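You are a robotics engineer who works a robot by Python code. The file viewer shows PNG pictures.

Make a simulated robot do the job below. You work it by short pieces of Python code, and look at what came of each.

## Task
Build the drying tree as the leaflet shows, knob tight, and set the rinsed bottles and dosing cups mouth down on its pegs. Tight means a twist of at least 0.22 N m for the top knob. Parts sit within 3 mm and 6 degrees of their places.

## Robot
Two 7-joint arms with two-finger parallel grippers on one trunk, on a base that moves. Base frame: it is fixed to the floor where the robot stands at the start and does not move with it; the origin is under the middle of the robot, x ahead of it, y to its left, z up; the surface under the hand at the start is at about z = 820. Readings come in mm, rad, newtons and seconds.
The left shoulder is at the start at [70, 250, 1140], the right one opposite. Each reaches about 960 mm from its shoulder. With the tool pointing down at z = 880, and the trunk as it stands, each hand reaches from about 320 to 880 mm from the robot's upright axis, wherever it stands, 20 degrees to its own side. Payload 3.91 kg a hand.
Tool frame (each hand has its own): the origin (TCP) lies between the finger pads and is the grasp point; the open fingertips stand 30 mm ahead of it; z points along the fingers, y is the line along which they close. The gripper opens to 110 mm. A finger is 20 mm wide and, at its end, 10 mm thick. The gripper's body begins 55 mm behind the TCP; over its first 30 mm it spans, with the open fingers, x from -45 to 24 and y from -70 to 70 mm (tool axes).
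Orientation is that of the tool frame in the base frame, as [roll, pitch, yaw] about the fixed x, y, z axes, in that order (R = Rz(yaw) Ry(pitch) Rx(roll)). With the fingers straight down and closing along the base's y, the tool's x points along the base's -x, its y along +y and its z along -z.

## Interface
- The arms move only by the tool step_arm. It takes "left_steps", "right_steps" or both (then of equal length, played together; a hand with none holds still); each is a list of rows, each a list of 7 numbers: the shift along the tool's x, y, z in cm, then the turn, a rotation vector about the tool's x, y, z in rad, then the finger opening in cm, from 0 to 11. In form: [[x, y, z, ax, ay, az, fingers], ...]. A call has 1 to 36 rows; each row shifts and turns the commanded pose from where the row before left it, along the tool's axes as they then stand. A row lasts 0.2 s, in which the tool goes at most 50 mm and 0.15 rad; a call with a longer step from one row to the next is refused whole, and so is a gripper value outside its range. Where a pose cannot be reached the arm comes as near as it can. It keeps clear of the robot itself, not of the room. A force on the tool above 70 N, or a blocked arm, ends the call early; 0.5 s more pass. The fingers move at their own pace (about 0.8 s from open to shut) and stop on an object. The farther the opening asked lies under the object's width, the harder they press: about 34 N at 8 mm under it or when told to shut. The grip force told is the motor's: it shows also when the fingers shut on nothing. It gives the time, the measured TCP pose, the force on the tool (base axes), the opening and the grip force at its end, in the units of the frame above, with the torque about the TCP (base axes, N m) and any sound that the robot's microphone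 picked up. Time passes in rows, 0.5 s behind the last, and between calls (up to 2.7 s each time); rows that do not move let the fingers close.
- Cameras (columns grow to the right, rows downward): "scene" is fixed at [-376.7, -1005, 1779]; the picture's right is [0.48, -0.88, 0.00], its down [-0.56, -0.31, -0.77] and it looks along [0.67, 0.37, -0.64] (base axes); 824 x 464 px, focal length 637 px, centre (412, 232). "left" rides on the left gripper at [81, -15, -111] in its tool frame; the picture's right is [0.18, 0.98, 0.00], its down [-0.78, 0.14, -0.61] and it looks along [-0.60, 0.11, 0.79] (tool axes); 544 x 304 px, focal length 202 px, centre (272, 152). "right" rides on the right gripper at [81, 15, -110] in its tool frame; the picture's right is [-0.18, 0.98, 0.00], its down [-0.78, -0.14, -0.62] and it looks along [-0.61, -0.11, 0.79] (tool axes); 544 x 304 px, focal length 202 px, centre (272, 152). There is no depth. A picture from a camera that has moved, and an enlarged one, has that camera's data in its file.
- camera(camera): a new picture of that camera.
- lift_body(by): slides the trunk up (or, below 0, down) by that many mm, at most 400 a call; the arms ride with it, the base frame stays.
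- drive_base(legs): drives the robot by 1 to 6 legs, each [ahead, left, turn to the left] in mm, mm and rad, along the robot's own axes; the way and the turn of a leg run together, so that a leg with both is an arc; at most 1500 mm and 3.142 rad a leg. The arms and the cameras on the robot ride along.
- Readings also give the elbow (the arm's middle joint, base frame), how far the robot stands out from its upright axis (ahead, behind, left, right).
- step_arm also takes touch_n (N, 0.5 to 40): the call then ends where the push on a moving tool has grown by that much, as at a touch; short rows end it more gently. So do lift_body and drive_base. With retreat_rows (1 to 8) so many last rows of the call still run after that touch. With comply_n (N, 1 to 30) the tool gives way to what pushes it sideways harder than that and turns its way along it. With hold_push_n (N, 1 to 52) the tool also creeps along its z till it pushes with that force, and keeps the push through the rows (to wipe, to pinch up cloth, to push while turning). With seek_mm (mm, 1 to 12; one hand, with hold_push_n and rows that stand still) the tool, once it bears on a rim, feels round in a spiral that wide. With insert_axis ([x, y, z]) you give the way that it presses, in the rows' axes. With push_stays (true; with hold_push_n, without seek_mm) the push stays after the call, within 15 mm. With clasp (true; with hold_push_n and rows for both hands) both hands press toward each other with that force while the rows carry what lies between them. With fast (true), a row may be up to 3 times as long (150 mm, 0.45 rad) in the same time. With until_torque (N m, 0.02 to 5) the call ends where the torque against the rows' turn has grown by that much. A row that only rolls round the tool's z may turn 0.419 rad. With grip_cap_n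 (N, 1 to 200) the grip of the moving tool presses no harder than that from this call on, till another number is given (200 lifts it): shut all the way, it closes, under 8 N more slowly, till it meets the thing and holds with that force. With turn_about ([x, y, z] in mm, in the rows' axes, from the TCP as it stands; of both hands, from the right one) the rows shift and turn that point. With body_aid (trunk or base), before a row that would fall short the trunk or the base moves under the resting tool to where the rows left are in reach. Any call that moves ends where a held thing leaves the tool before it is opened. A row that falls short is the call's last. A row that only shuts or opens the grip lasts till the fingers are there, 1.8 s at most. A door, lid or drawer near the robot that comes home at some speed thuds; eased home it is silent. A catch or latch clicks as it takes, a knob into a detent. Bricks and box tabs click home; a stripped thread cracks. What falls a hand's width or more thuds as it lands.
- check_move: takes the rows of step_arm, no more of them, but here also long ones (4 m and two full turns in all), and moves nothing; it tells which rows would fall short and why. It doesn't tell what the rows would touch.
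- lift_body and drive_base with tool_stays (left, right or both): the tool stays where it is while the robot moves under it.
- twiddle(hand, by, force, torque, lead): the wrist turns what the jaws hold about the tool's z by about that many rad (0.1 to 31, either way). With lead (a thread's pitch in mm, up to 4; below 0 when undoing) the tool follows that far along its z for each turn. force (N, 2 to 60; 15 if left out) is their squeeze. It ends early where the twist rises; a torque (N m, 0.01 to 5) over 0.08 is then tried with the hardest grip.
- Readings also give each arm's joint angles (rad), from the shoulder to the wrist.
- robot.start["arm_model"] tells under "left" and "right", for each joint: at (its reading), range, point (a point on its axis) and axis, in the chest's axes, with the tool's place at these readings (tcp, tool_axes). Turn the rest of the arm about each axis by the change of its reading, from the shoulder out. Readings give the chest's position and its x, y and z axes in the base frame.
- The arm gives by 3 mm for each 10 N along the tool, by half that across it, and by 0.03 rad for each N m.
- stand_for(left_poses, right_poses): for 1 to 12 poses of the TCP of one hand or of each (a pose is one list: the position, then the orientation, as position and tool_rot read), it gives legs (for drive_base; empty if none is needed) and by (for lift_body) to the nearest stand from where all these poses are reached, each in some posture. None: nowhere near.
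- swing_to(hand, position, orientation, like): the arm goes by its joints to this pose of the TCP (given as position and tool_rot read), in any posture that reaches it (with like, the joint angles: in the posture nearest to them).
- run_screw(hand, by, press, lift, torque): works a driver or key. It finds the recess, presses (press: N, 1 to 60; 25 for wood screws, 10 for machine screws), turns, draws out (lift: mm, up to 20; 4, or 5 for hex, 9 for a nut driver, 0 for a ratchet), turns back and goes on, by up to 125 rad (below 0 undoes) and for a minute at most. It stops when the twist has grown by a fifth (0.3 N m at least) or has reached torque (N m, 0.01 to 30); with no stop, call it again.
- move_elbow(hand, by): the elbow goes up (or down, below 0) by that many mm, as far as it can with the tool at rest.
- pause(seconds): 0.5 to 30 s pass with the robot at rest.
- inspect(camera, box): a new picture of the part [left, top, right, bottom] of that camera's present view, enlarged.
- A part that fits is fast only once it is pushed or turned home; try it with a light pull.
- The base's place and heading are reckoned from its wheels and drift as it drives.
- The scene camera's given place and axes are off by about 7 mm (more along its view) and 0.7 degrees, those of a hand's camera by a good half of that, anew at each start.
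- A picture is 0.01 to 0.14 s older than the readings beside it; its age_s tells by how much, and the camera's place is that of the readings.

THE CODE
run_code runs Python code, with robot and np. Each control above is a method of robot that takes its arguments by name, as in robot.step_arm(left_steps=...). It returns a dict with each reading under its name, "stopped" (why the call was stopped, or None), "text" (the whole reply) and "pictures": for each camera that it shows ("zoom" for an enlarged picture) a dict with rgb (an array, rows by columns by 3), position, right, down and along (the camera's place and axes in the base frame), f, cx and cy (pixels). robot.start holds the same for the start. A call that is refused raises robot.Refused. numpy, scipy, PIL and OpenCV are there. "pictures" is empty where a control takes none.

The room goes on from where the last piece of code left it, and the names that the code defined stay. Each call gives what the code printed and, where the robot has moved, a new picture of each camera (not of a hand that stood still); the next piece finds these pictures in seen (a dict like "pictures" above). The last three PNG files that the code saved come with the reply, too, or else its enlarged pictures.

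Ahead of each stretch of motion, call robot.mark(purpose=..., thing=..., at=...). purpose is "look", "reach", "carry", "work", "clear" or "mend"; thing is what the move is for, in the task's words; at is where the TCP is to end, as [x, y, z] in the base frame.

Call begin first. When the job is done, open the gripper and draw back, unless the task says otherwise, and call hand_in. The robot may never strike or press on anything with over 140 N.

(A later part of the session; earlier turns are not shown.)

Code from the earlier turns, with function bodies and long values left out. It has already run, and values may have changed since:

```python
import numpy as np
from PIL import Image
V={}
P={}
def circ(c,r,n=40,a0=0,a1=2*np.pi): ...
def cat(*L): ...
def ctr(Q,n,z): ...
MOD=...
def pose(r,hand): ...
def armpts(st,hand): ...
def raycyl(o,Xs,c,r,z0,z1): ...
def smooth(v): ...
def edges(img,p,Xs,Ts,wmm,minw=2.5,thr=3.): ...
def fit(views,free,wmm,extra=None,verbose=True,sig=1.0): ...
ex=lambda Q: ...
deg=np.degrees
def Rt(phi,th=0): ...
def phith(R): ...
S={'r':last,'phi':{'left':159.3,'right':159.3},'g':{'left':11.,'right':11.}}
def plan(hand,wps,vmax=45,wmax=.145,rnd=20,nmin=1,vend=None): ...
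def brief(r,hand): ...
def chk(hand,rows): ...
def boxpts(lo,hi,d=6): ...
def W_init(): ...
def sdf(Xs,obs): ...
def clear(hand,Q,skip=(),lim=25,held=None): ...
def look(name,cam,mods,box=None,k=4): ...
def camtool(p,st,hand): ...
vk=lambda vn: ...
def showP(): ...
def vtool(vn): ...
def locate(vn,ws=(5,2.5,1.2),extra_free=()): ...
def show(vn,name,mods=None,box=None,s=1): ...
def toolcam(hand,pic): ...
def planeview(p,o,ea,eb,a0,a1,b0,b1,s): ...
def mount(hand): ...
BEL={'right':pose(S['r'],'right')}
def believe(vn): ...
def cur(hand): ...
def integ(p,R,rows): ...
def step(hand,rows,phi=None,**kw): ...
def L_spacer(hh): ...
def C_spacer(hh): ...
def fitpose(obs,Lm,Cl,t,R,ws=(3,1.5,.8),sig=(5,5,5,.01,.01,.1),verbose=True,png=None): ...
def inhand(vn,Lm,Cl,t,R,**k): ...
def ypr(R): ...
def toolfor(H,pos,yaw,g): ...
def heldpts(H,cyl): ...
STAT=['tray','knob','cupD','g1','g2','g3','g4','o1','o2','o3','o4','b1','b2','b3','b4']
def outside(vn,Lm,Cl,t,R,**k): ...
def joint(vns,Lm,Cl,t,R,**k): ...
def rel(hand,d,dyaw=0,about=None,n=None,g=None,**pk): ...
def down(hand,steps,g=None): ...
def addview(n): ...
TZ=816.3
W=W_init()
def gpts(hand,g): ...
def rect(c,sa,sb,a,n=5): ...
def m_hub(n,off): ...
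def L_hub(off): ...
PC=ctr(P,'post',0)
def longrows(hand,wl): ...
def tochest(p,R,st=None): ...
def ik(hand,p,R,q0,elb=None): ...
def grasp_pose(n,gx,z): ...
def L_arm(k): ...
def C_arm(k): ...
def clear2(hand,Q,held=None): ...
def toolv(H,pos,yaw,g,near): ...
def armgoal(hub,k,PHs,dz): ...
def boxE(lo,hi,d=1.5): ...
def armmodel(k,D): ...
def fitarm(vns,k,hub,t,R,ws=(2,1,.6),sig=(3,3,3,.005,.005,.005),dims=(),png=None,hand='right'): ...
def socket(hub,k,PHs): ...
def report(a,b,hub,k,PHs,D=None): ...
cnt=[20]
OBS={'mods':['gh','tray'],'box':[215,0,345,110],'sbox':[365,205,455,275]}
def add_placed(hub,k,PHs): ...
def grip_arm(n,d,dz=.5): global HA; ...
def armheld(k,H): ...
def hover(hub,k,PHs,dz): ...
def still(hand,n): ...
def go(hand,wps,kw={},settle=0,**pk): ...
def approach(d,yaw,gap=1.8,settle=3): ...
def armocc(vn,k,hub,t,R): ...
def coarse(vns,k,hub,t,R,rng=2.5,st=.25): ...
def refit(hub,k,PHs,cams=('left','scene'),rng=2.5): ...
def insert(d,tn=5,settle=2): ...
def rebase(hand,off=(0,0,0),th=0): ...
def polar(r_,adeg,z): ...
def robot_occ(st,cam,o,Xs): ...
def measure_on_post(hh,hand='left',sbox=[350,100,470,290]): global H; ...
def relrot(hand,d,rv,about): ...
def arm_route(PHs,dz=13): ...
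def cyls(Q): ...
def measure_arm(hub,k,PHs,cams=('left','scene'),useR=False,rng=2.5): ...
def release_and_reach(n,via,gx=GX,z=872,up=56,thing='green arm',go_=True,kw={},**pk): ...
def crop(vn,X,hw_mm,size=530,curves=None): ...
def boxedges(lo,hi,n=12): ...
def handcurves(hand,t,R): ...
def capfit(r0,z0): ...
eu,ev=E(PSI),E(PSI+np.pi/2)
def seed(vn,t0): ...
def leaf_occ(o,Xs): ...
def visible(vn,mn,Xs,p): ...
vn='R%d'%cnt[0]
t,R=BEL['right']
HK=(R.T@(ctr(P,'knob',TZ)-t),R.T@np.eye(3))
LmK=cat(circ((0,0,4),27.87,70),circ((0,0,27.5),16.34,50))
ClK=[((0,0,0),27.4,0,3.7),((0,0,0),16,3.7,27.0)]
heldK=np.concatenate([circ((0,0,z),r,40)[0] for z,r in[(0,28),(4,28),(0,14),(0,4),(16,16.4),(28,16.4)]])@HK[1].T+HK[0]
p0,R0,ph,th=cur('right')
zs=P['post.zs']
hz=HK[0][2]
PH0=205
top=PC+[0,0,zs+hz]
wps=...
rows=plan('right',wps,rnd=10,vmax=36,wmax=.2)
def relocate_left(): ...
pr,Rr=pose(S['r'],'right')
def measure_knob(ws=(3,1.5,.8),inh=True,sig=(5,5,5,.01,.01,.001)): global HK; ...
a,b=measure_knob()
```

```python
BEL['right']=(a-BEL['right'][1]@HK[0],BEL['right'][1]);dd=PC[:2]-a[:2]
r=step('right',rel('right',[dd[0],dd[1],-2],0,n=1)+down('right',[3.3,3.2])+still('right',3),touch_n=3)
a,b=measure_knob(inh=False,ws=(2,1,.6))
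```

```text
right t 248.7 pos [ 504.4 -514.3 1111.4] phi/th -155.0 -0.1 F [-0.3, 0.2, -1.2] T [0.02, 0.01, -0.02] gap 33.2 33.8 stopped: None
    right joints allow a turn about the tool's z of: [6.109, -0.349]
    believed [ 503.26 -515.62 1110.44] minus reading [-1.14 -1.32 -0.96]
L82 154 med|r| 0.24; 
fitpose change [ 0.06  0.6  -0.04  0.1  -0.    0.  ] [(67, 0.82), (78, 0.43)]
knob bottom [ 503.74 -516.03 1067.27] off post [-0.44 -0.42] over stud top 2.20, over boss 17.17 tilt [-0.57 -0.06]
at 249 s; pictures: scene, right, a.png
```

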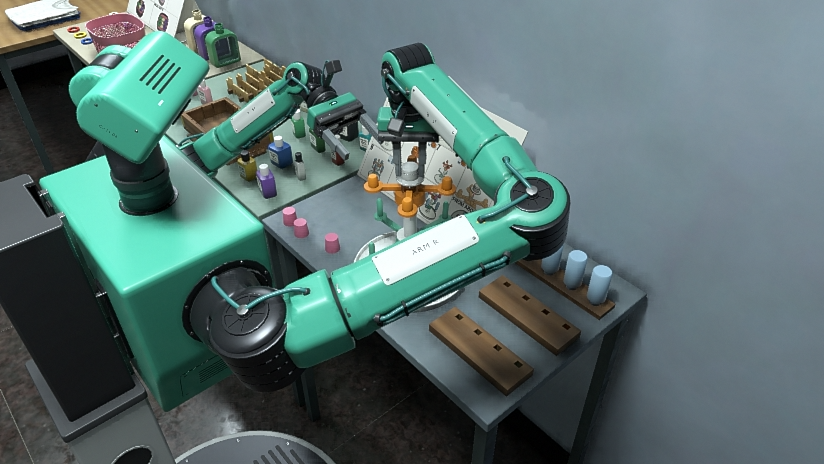

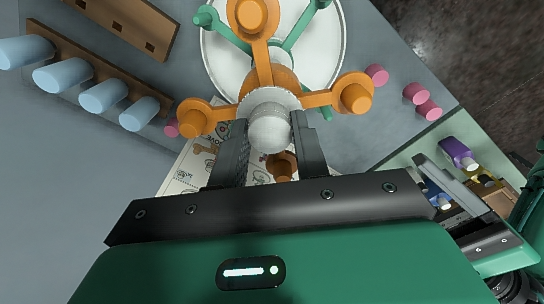

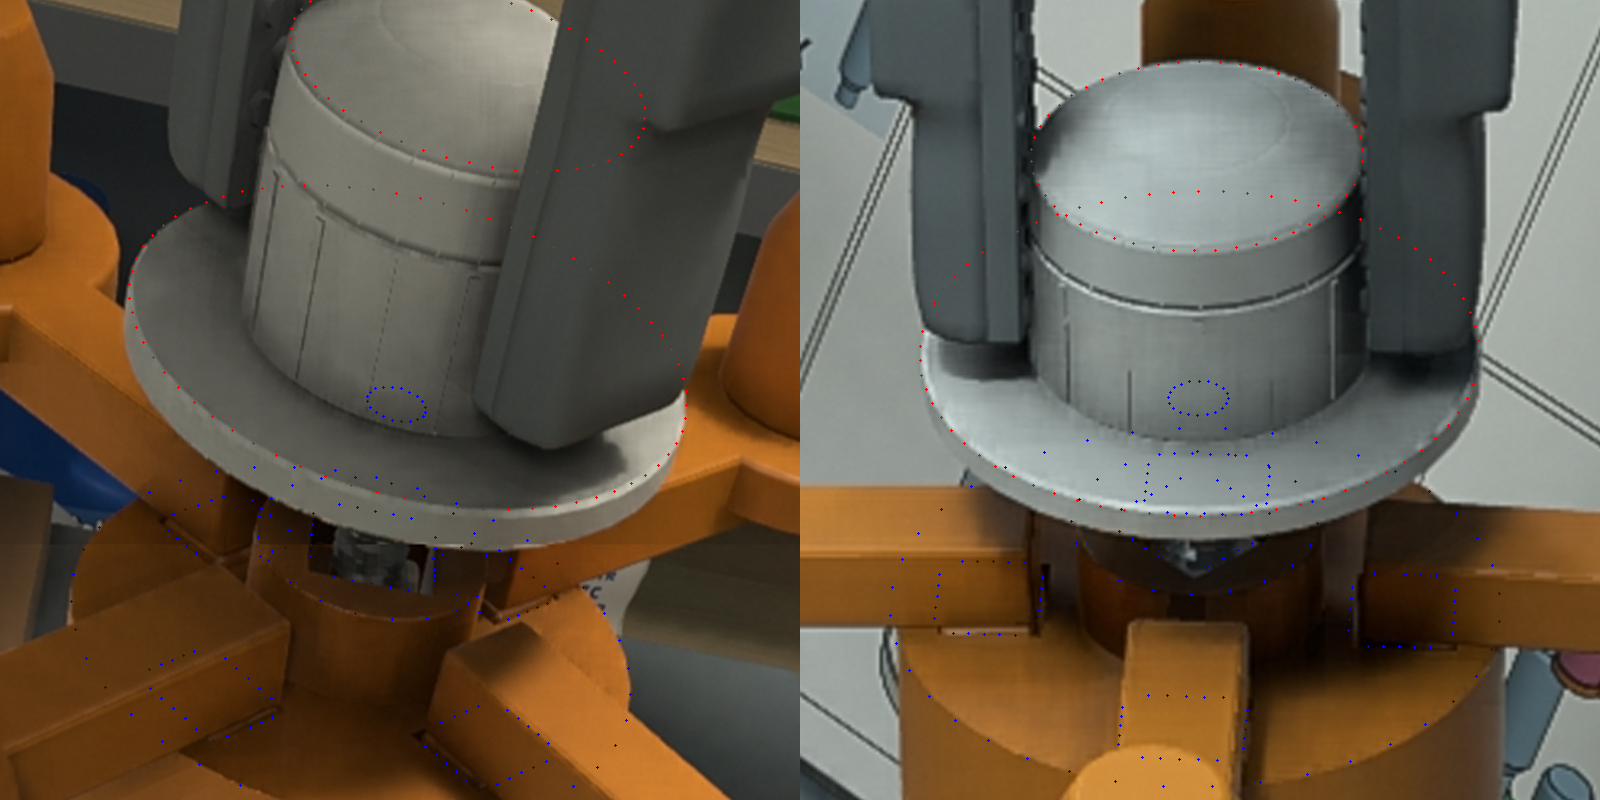

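```python
BEL['right']=(a-BEL['right'][1]@HK[0],BEL['right'][1]);dd=(PC[:2]-a[:2])*.7
r=step('right',rel('right',[dd[0],dd[1],-.5],0,n=1)+down('right',[.8]*6+[1]*14),touch_n=3.5);print(r['text'][-500:])
a,b=measure_knob(inh=False,ws=(2,1,.6))
```

```text
right t 252.4 pos [ 504.4 -515.1 1097.6] phi/th -155.0 -0.1 F [0.6, -0.5, -0.9] T [0.02, -0.01, 0.05] gap 33.2 34.5 stopped: stopped in row 16 (right hand): the force on the tool changed by as much as was asked; the commanded pose now lies on the row's line, as far along as the tool got
    right joints allow a turn about the tool's z of: [6.109, -0.349]
    stopped in row 16 (right hand): the force on the tool changed by as much as was asked; the commanded pose now lies on the row's line, as far along as the tool got
    believed [ 502.82 -516.83 1096.6 ] minus reading [-1.58 -1.73 -1.  ]
7.2, 1224.3]
right joints allow a turn about the tool's z of: [6.109, -0.349]
trunk travel left (down, up): [-571.0, 369.0]
robot x, y, heading: [27.9, -305.7, -0.361]
stands out: [579.0, 290.0, 597.0, 449.0]
chest position: [30.0, -305.5, 1136.7]
chest axes: [[0.9356, -0.353, -0.0041], [0.353, 0.9356, -0.0008], [0.0042, -0.0007, 1.0]]
stopped in row 16 (right hand): the force on the tool changed by as much as was asked; the commanded pose now lies on the row's line, as far along as the tool got
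L83 132 med|r| 0.17; 
fitpose change [ 0.77 -0.9   0.92  0.09 -0.51  0.  ] [(70, 0.91), (73, 0.5)]
knob bottom [ 503.72 -515.61 1054.39] off post [-0.46  0.01] over stud top -10.68, over boss 4.29 tilt [-0.17 -0.45]
at 252 s; pictures: scene, right, a.png
```

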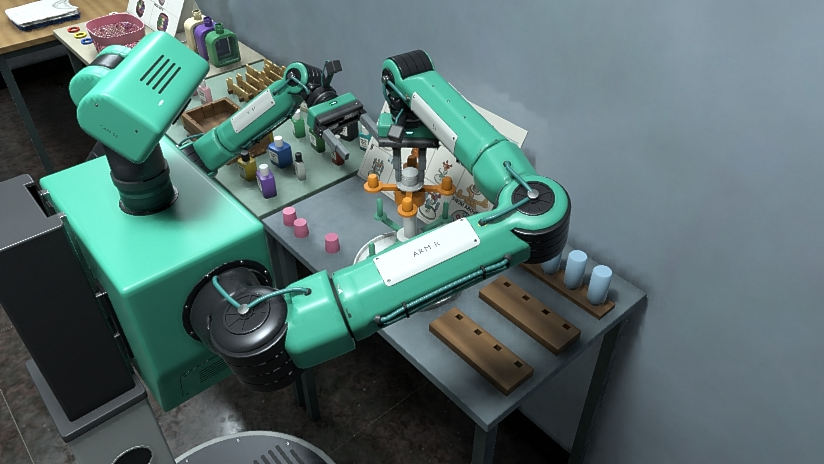

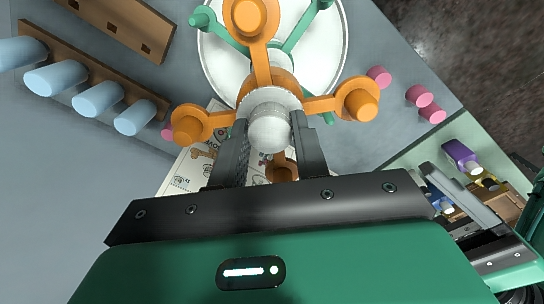

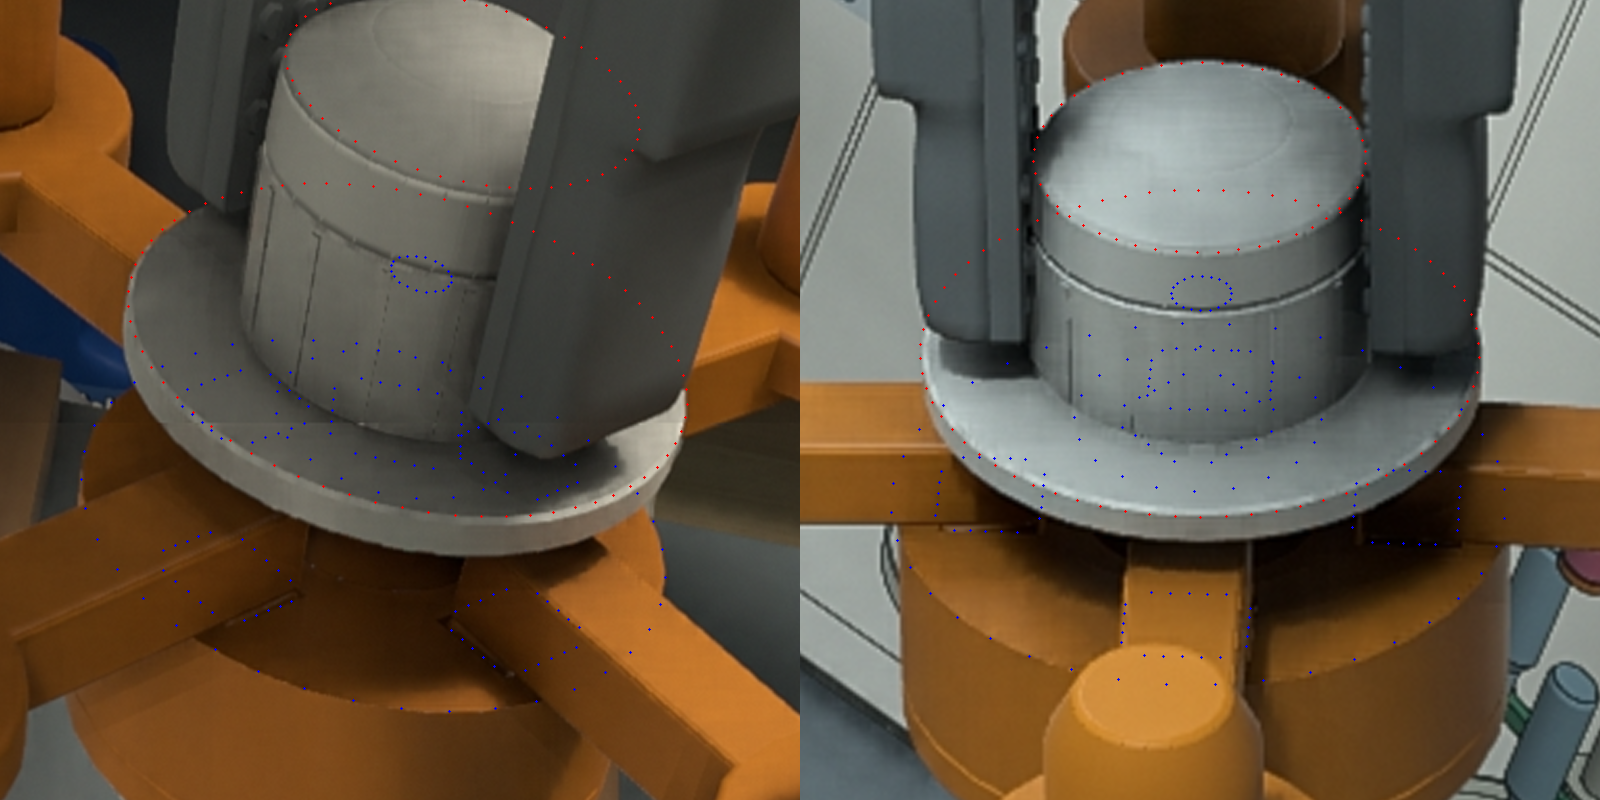

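```python
BEL['right']=(a-BEL['right'][1]@HK[0],BEL['right'][1])
robot.mark(purpose='work',thing='knob',at=list(cur('right')[0]-[0,0,4]))
r=step('right',[[0,0,0,0,0,x,0] for x in [.1,.2,.3,.3,.3,.3,.25]],hold_push_n=4,until_torque=.15,phi=105);print(r['text'][-400:])
a,b=measure_knob(inh=False,ws=(2,1,.6))
```

```text
right t 254.2 pos [ 505.2 -516.2 1098.2] phi/th 105.0 -0.3 F [-1.0, -3.0, 3.5] T [-0.09, 0.29, 0.01] gap 33.2 34.7 stopped: None
    right joints allow a turn about the tool's z of: [4.363, -2.094]
    believed [ 503.61 -516.75 1098.13] minus reading [-1.59 -0.55 -0.07]
, -1.555, 1.754, -1.262, 1.658, -0.819]
right_elbow: [289.2, -815.1, 1254.9]
right joints allow a turn about the tool's z of: [4.363, -2.094]
trunk travel left (down, up): [-571.0, 369.0]
robot x, y, heading: [27.9, -305.7, -0.361]
stands out: [582.0, 290.0, 596.0, 447.0]
chest position: [28.1, -304.7, 1135.9]
chest axes: [[0.9356, -0.353, -0.0034], [0.353, 0.9356, -0.0002], [0.0033, -0.001, 1.0]]
L84 131 med|r| 0.17; 
fitpose change [ 1.68  1.36 -1.09  0.62 -0.49 -0.  ] [(71, 1.45), (70, 0.21)]
knob bottom [ 504.03 -515.69 1053.88] off post [-0.15 -0.08] over stud top -11.20, over boss 3.78 tilt [-0.17  0.05]
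at 254 s; pictures: scene, right, a.png
```

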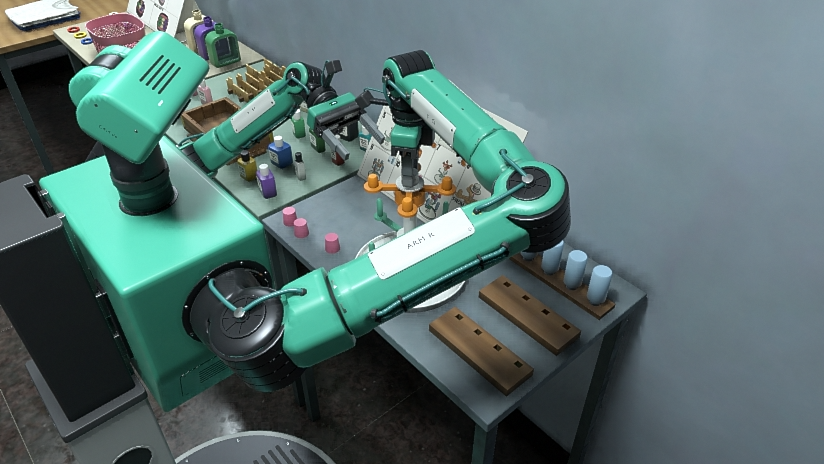

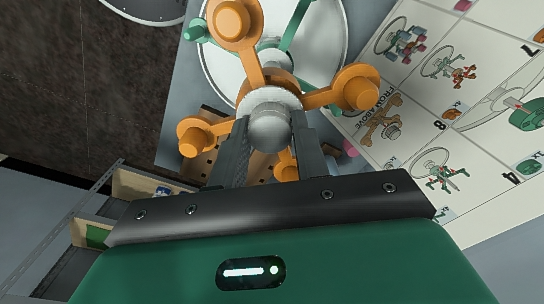

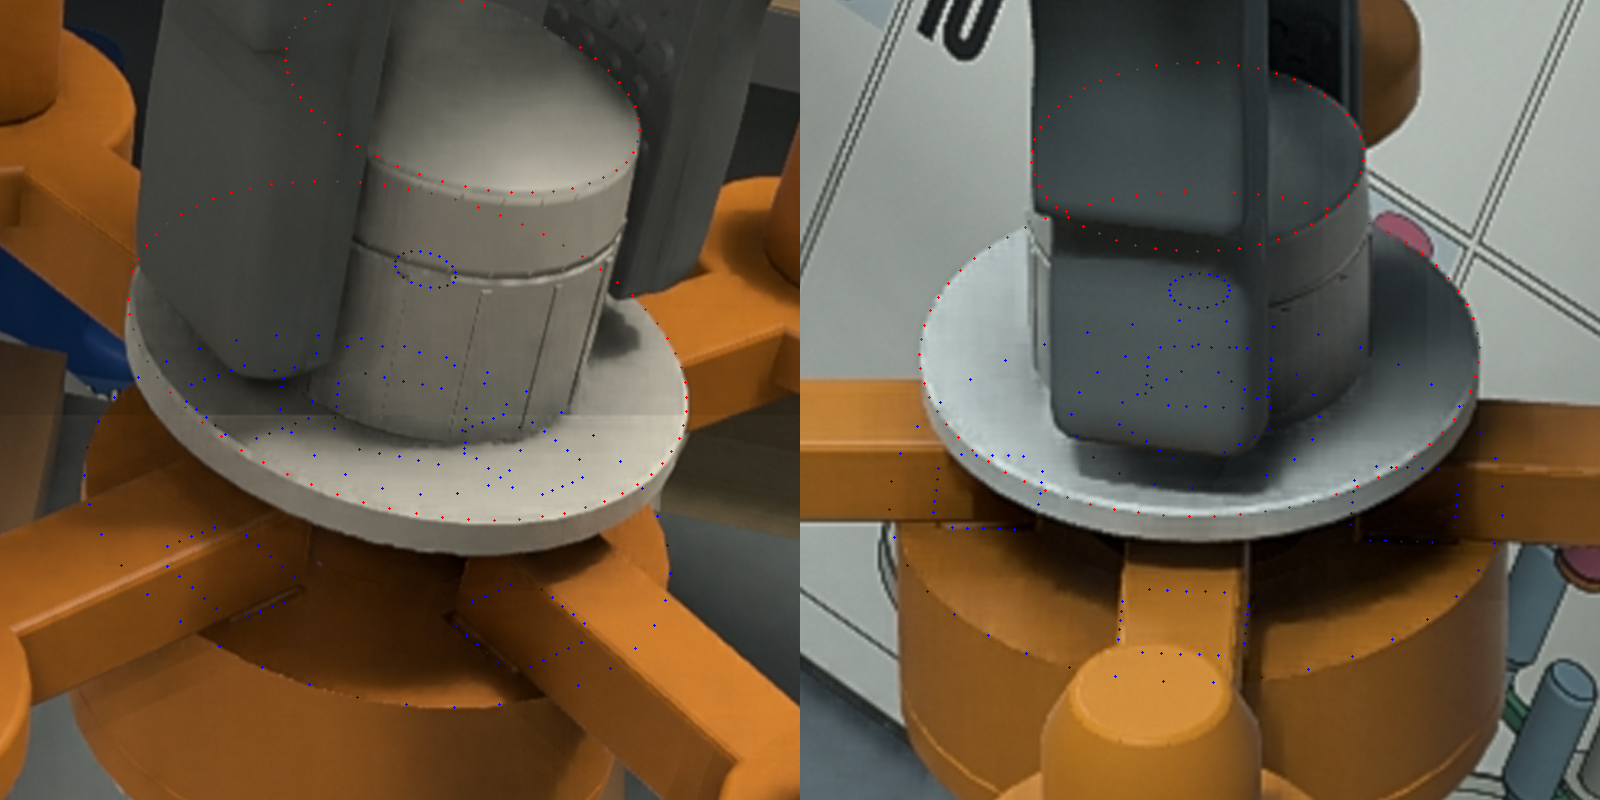

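```python
BEL['right']=(a-BEL['right'][1]@HK[0],BEL['right'][1])
p,R,ph,th=cur('right');ab=p+R@np.array([.9,.3,0])
rows=rel('right',[-.4,-.7,-.2],-12,about=ab,n=1)
sv=BEL['right'];BEL['right']=integ(*sv,rows);S['phi']['right']=ph-12;p,R,_,_=cur('right')
rows+=rel('right',[0,0,-.9],-200,about=p+R@np.array([.9,.3,0]),n=12);BEL['right']=sv;S['phi']['right']=ph
print(np.round(rows,3)[:3],chk('right',rows))
r=step('right',rows,fast=True,until_torque=.15,phi=ph-212)
a,b=measure_knob(inh=False,ws=(2,1,.6))
```

```text
[[-0.05 -0.07  0.02  0.   -0.    0.21  0.  ]
 [ 0.01 -0.03  0.01  0.   -0.    0.29  0.  ]
 [ 0.01 -0.03  0.01  0.   -0.    0.29  0.  ]] every row is in reach
right t 257.1 pos [ 503.1 -515.7 1096.8] phi/th -107.3 -0.2 F [-1.1, 0.4, 3.5] T [-0.01, 0.01, 0.05] gap 33.0 34.2 stopped: None
    right joints allow a turn about the tool's z of: [0.698, -5.934]
    believed [ 504.27 -513.62 1095.91] minus reading [ 1.17  2.08 -0.89]
L85 131 med|r| 0.20; 
fitpose change [ 0.83  1.86  0.45  0.73 -0.36  0.  ] [(70, 0.27), (6, 0.91)]
knob bottom [ 504.26 -514.7  1053.2 ] off post [0.08 0.91] over stud top -11.87, over boss 3.10 tilt [-0.02 -0.05]
at 257 s; pictures: scene, right, a.png
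```

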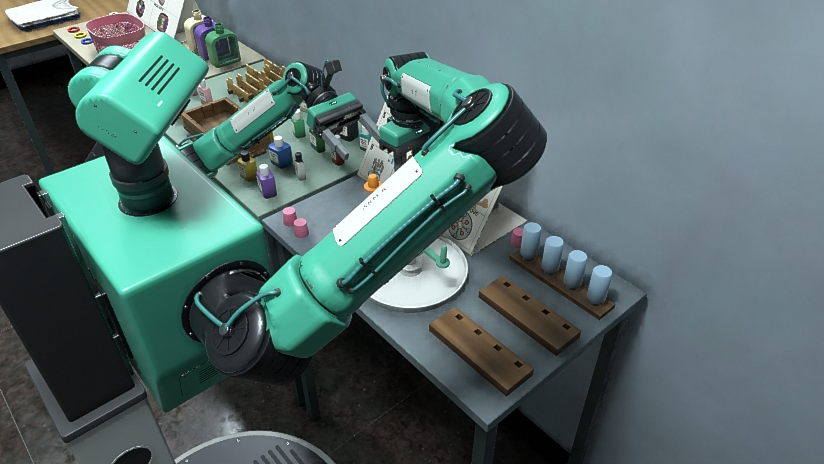

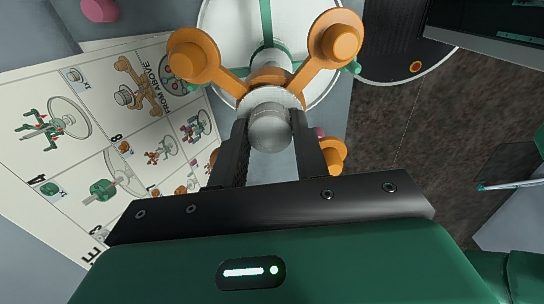

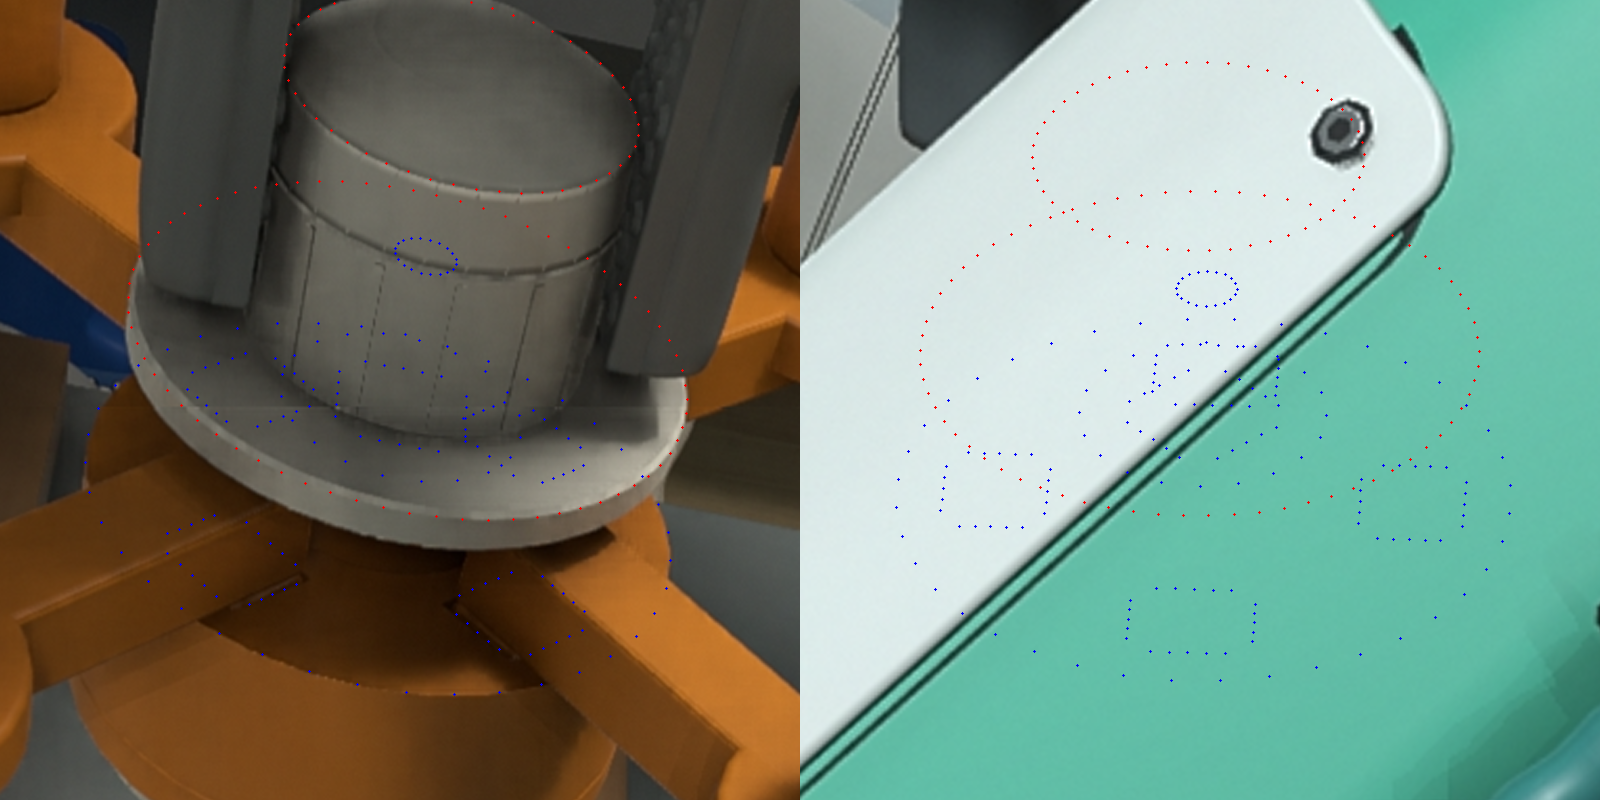

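```python
R=BEL['right'][1];BEL['right']=(np.array([*PC[:2],1052.65])-R@HK[0],R)
p,R,ph,th=cur('right')
rows=[[0,0,0,0,0,0,4.4],[.09,.03,0,0,0,-.12,4.4]]+[[0,0,0,0,0,-x,4.4] for x in [.3]+[.41]*11+[.3,.15]]
print(sum(x[5] for x in rows),chk('right',rows))
r=step('right',rows,phi=ph-deg(sum(x[5] for x in rows)))
cnt[0]+=1;n=cnt[0];look('R%d'%n,'right',[],[200,70,340,180],6);HK2=inhand('R%d'%n,LmK,ClK,HK[0]+[-.9,0,0],HK[1],ws=(2,1.2,.7),sig=(2,2,1,.003,.003,.001),png='b.png');print('knob in tool',HK2[0])
```

```text
-5.38 every row is in reach
right t 261.8 pos [ 503.  -513.9 1095.2] phi/th -158.9 0.1 F [0.9, 0.0, 0.1] T [0.01, 0.0, -0.01] gap 43.6 0.0 stopped: None
    right joints allow a turn about the tool's z of: [6.109, -0.524]
    believed [ 503.04 -517.27 1095.78] minus reading [ 0.04 -3.37  0.58]
fitpose change [-0.23  0.    1.73 -0.14  0.15  0.  ] [(84, 0.4)]
knob in tool [-1.81 -0.6  41.4 ]
at 262 s; pictures: scene, right, b.png
```

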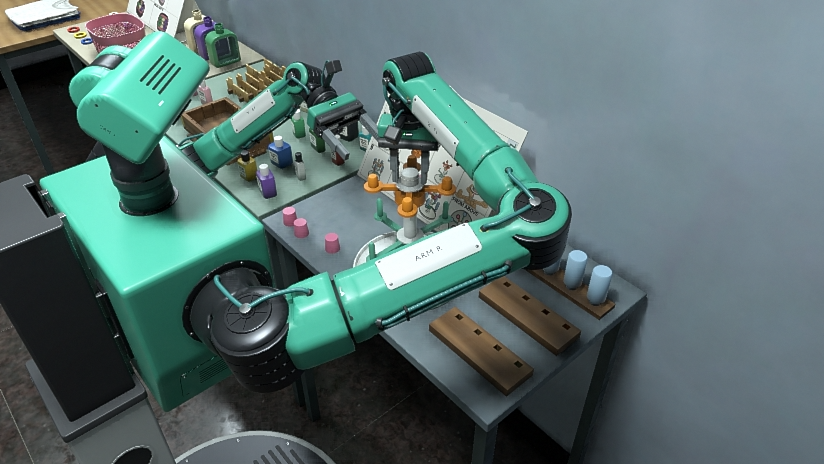

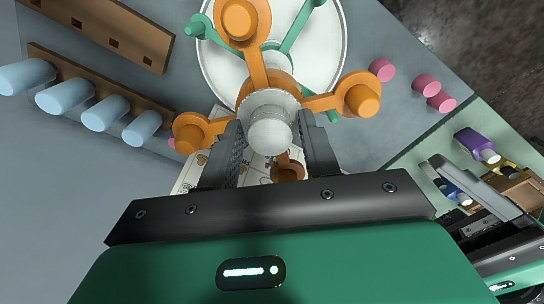

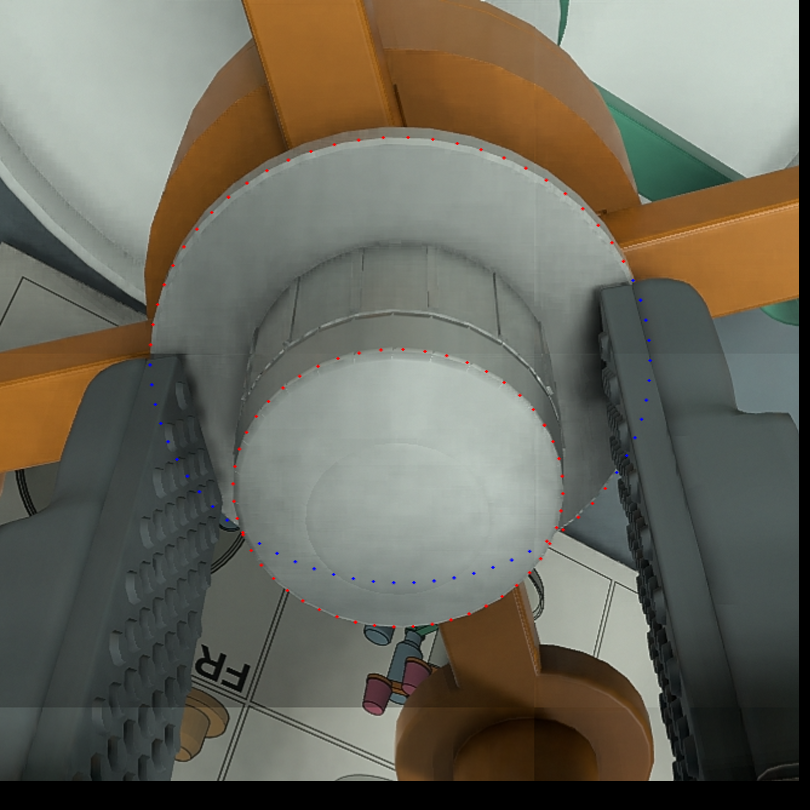

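```python
HK=HK2;R=BEL['right'][1];BEL['right']=(np.array([*PC[:2],1052.65])-R@HK[0],R)
a,b=measure_knob(inh=False,ws=(1.5,1,.6),sig=(.3,.3,3,.002,.002,.001))
def knobz(n):
    for vn in('L%d'%n,'S%d'%n):
        aa,bb=joint([vn],LmK,ClK,np.array([504.0,-515.6,a[2]]),np.eye(3),ws=(1.5,1,.6),sig=(.02,.02,3,.0003,.0003,.001),verbose=False);print(n,vn,round(aa[2]-P['oh.z'],2),end=' | ')
    print()
knobz(cnt[0])
```

```text
L87 129 med|r| 0.18; 
fitpose change [ 0.06 -0.52  0.1   0.08 -0.06 -0.  ] [(61, 0.72), (84, 0.56)]
knob bottom [ 504.5  -515.21 1052.76] off post [0.32 0.41] over stud top -12.32, over boss 2.66 tilt [-0.7  -0.31]
87 L87 2.57 | 87 S87 3.0 |
at 262 s; pictures: a.png
```

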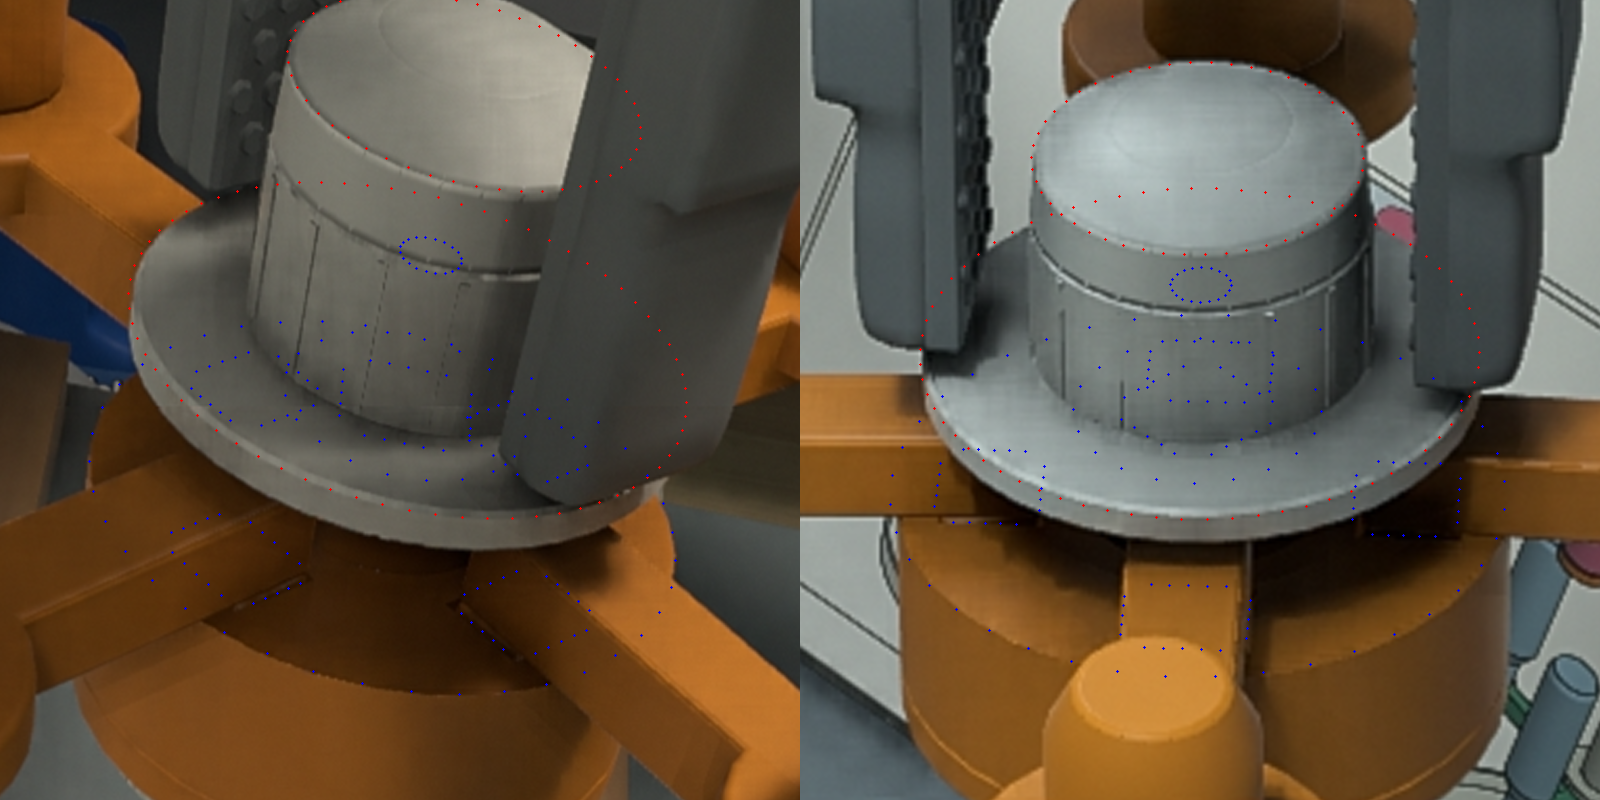

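```python
p,R,ph,th=cur('right')
step('right',[[0,0,0,0,0,0,0]])
seq=[.15,.3]+[.38]*9+[.32,.28,.24,.2,.15];print(sum(seq))
r=step('right',[[0,0,0,0,0,x,0] for x in seq],hold_push_n=3,until_torque=.12,phi=ph-deg(sum(seq)))
R=BEL['right'][1];BEL['right']=(np.array([*PC[:2],1051.5])-R@HK[0],R)
a,b=measure_knob(inh=False,ws=(1.5,1,.6),sig=(.3,.3,3,.002,.002,.001));knobz(cnt[0])
```

```text
right t 262.8 pos [ 503.2 -514.4 1095.1] phi/th -158.9 -0.1 F [1.9, -0.7, 0.5] T [0.04, -0.08, -0.02] gap 32.8 34.3 stopped: None
    right joints allow a turn about the tool's z of: [6.109, -0.524]
    believed [ 502.3  -515.9  1094.05] minus reading [-0.9  -1.5  -1.05]
5.0600000000000005
right t 266.6 pos [ 503.5 -514.7 1091.8] phi/th -89.0 0.0 F [2.5, -1.3, 2.5] T [-0.02, -0.04, 0.03] gap 32.8 34.0 stopped: None
    right joints allow a turn about the tool's z of: [1.047, -5.585]
    believed [ 502.6  -516.2  1090.75] minus reading [-0.9  -1.5  -1.05]
L88 129 med|r| 0.19; 
fitpose change [-0.18 -0.35  0.3   0.18 -0.08  0.  ] [(61, 0.66), (66, 0.48)]
knob bottom [ 504.19 -515.22 1051.8 ] off post [0.01 0.39] over stud top -13.27, over boss 1.70 tilt [ 0.1  -0.56]
88 L88 1.65 | 88 S88 1.99 |
at 267 s; pictures: scene, right, a.png
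```

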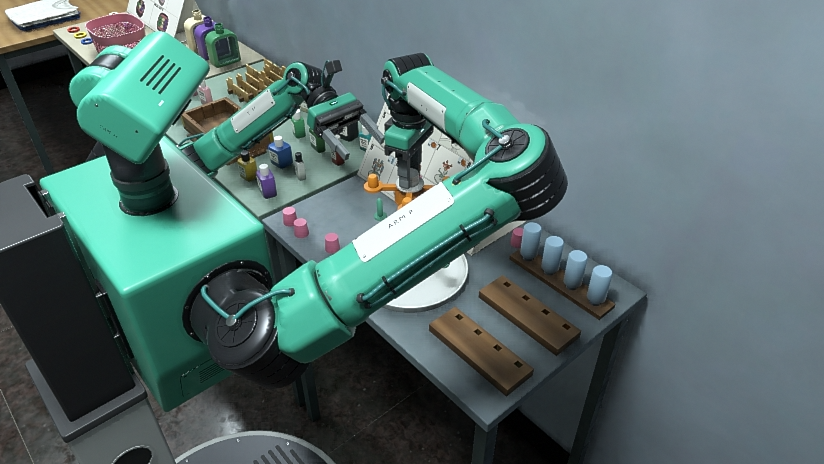

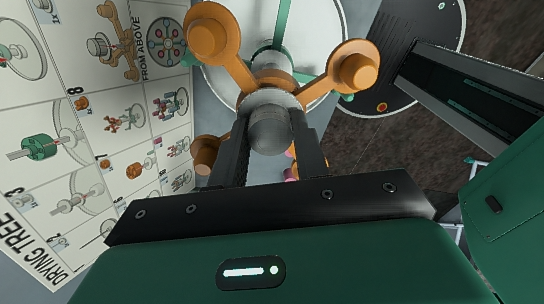

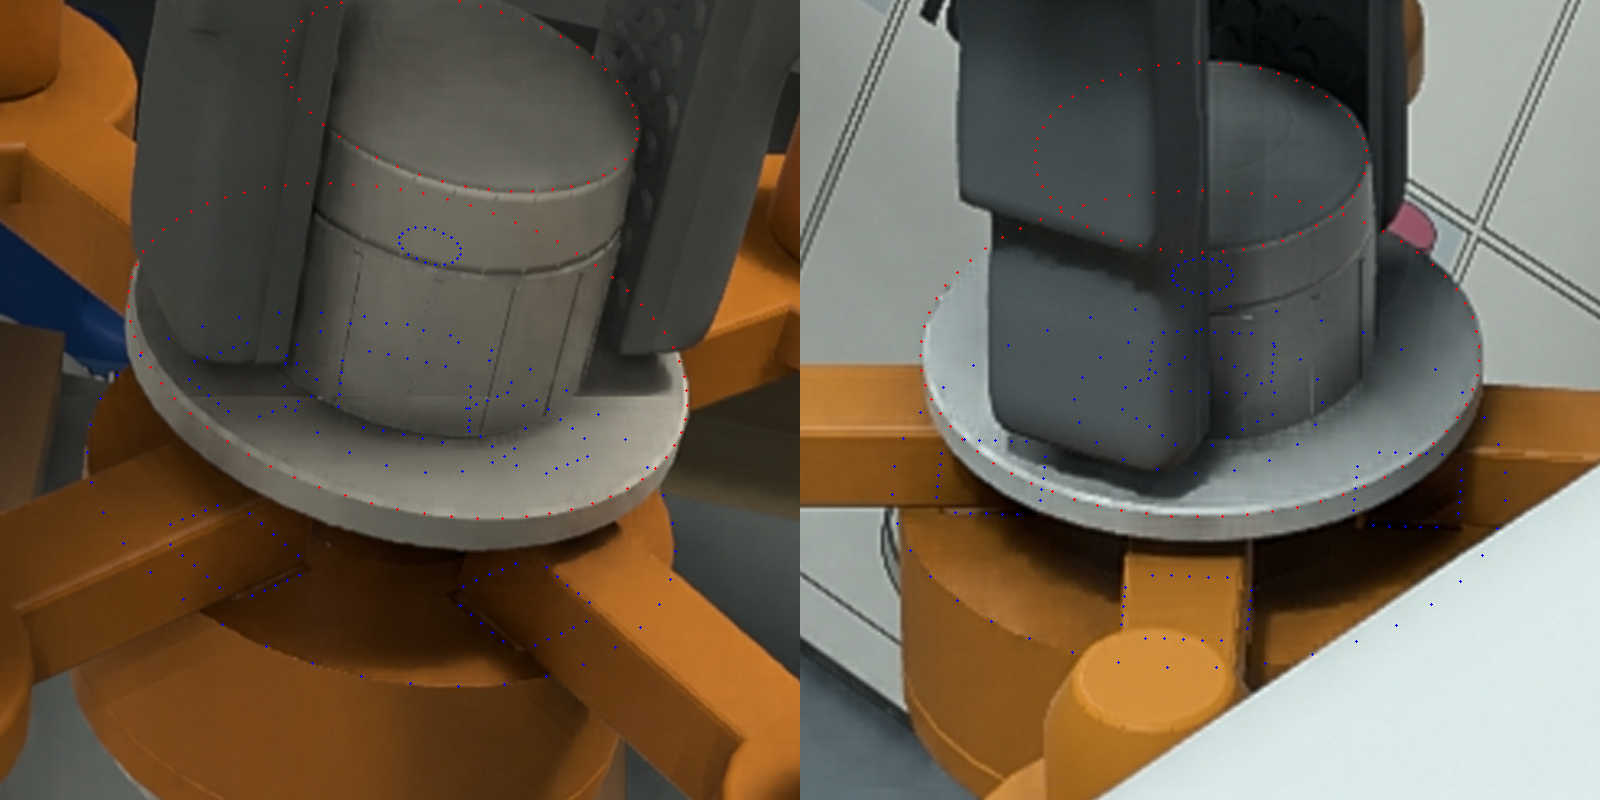

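```python
def windback(ang,shift=(0,0,0)):
    global HK
    p,R,ph,th=cur('right');s=R.T@np.array(shift,float)/10
    m=int(np.ceil((ang-.87)/.41));seq=[.3]+[(ang-.87)/m]*m+[.3,.15]
    rows=[[0,0,0,0,0,0,4.4],[*s,0,0,-.12,4.4]]+[[0,0,0,0,0,-x,4.4] for x in seq]
    r=step('right',[[float(v) for v in x] for x in rows],phi=ph+deg(ang))
    cnt[0]+=1;n=cnt[0];look('R%d'%n,'right',[],[200,70,340,180],6);HK=inhand('R%d'%n,LmK,ClK,np.array([-1.7,-.4,41.5]),HK[1],ws=(2.5,1.2,.7),sig=(2,2,2,.003,.003,.001),png='b.png');print('knob in tool',HK[0])
windback(5.06,(.4,-.3,2))
```

```text
right t 270.2 pos [ 504.3 -514.1 1094.6] phi/th -158.8 -0.1 F [0.3, 0.4, -0.5] T [0.01, 0.02, -0.03] gap 43.7 0.0 stopped: None
    right joints allow a turn about the tool's z of: [6.109, -0.524]
    believed [ 504.24 -517.69 1094.91] minus reading [-0.06 -3.59  0.31]
fitpose change [-0.22 -0.25 -0.48 -0.01  0.08 -0.  ] [(84, 0.27)]
knob in tool [-2.03 -0.5  41.97]
at 270 s; pictures: scene, right, b.png
```

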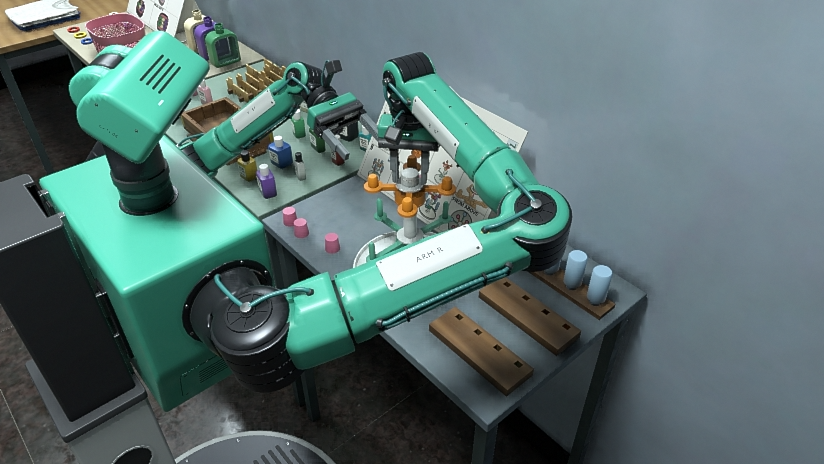

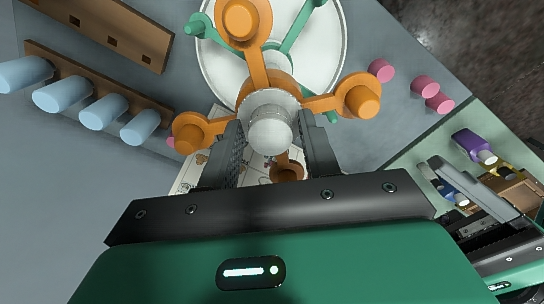

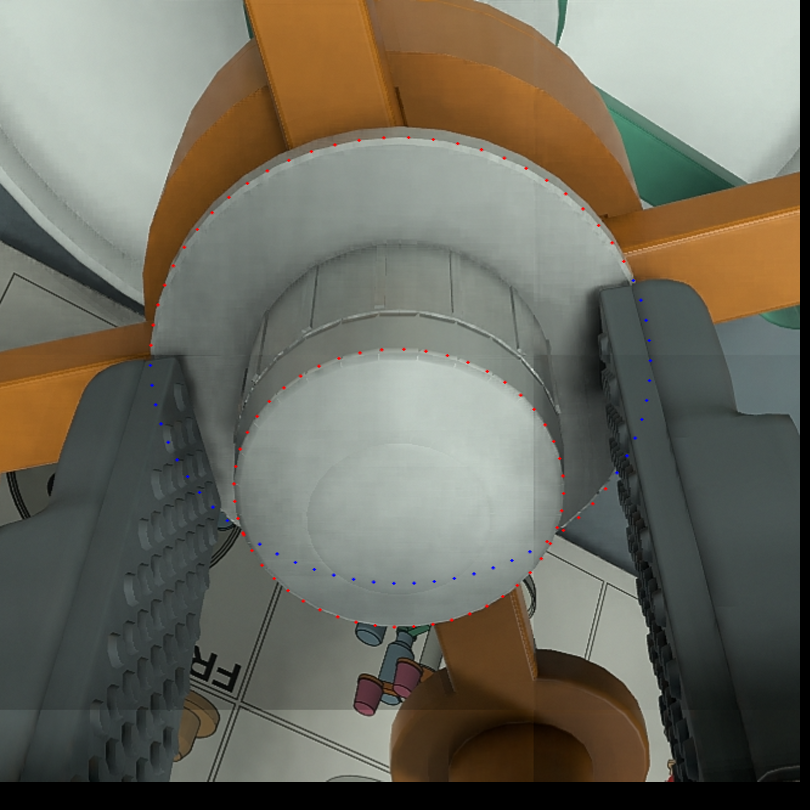

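```python
p,R,ph,th=cur('right')
step('right',[[-.03,0,0,0,0,0,0]])
seq=[.15,.3]+[.36]*7+[.3,.26,.22,.2,.18,.16,.15,.15,.13,.12,.1,.1];print(sum(seq))
r=step('right',[[0,0,0,0,0,x,0] for x in seq],hold_push_n=2.5,until_torque=.12,phi=ph-deg(sum(seq)))
R=BEL['right'][1];BEL['right']=(np.array([*PC[:2],1050.8])-R@HK[0],R)
a,b=measure_knob(inh=False,ws=(1.5,1,.6),sig=(.3,.3,3,.002,.002,.001));knobz(cnt[0])
```

```text
right t 271.0 pos [ 504.7 -514.5 1094.7] phi/th -158.8 -0.0 F [0.4, -1.9, -0.5] T [0.01, 0.02, -0.02] gap 32.7 33.6 stopped: None
    right joints allow a turn about the tool's z of: [6.109, -0.524]
    believed [ 504.52 -517.58 1094.91] minus reading [-0.18 -3.08  0.21]
5.04
right t 275.5 pos [ 503.3 -515.  1094.1] phi/th -87.7 -0.1 F [-2.9, 0.5, 3.3] T [0.01, -0.06, 0.04] gap 32.7 34.2 stopped: None
    right joints allow a turn about the tool's z of: [1.047, -5.585]
    believed [ 503.12 -518.08 1094.31] minus reading [-0.18 -3.08  0.21]
L90 131 med|r| 0.22; 
fitpose change [-0.19 -0.25  0.02  0.16 -0.1  -0.  ] [(61, 0.6), (67, 0.45)]
knob bottom [ 504.24 -515.31 1050.83] off post [0.06 0.31] over stud top -14.25, over boss 0.73 tilt [-0.04 -0.41]
90 L90 0.68 | 90 S90 1.01 |
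at 276 s; pictures: scene, right, a.png
```

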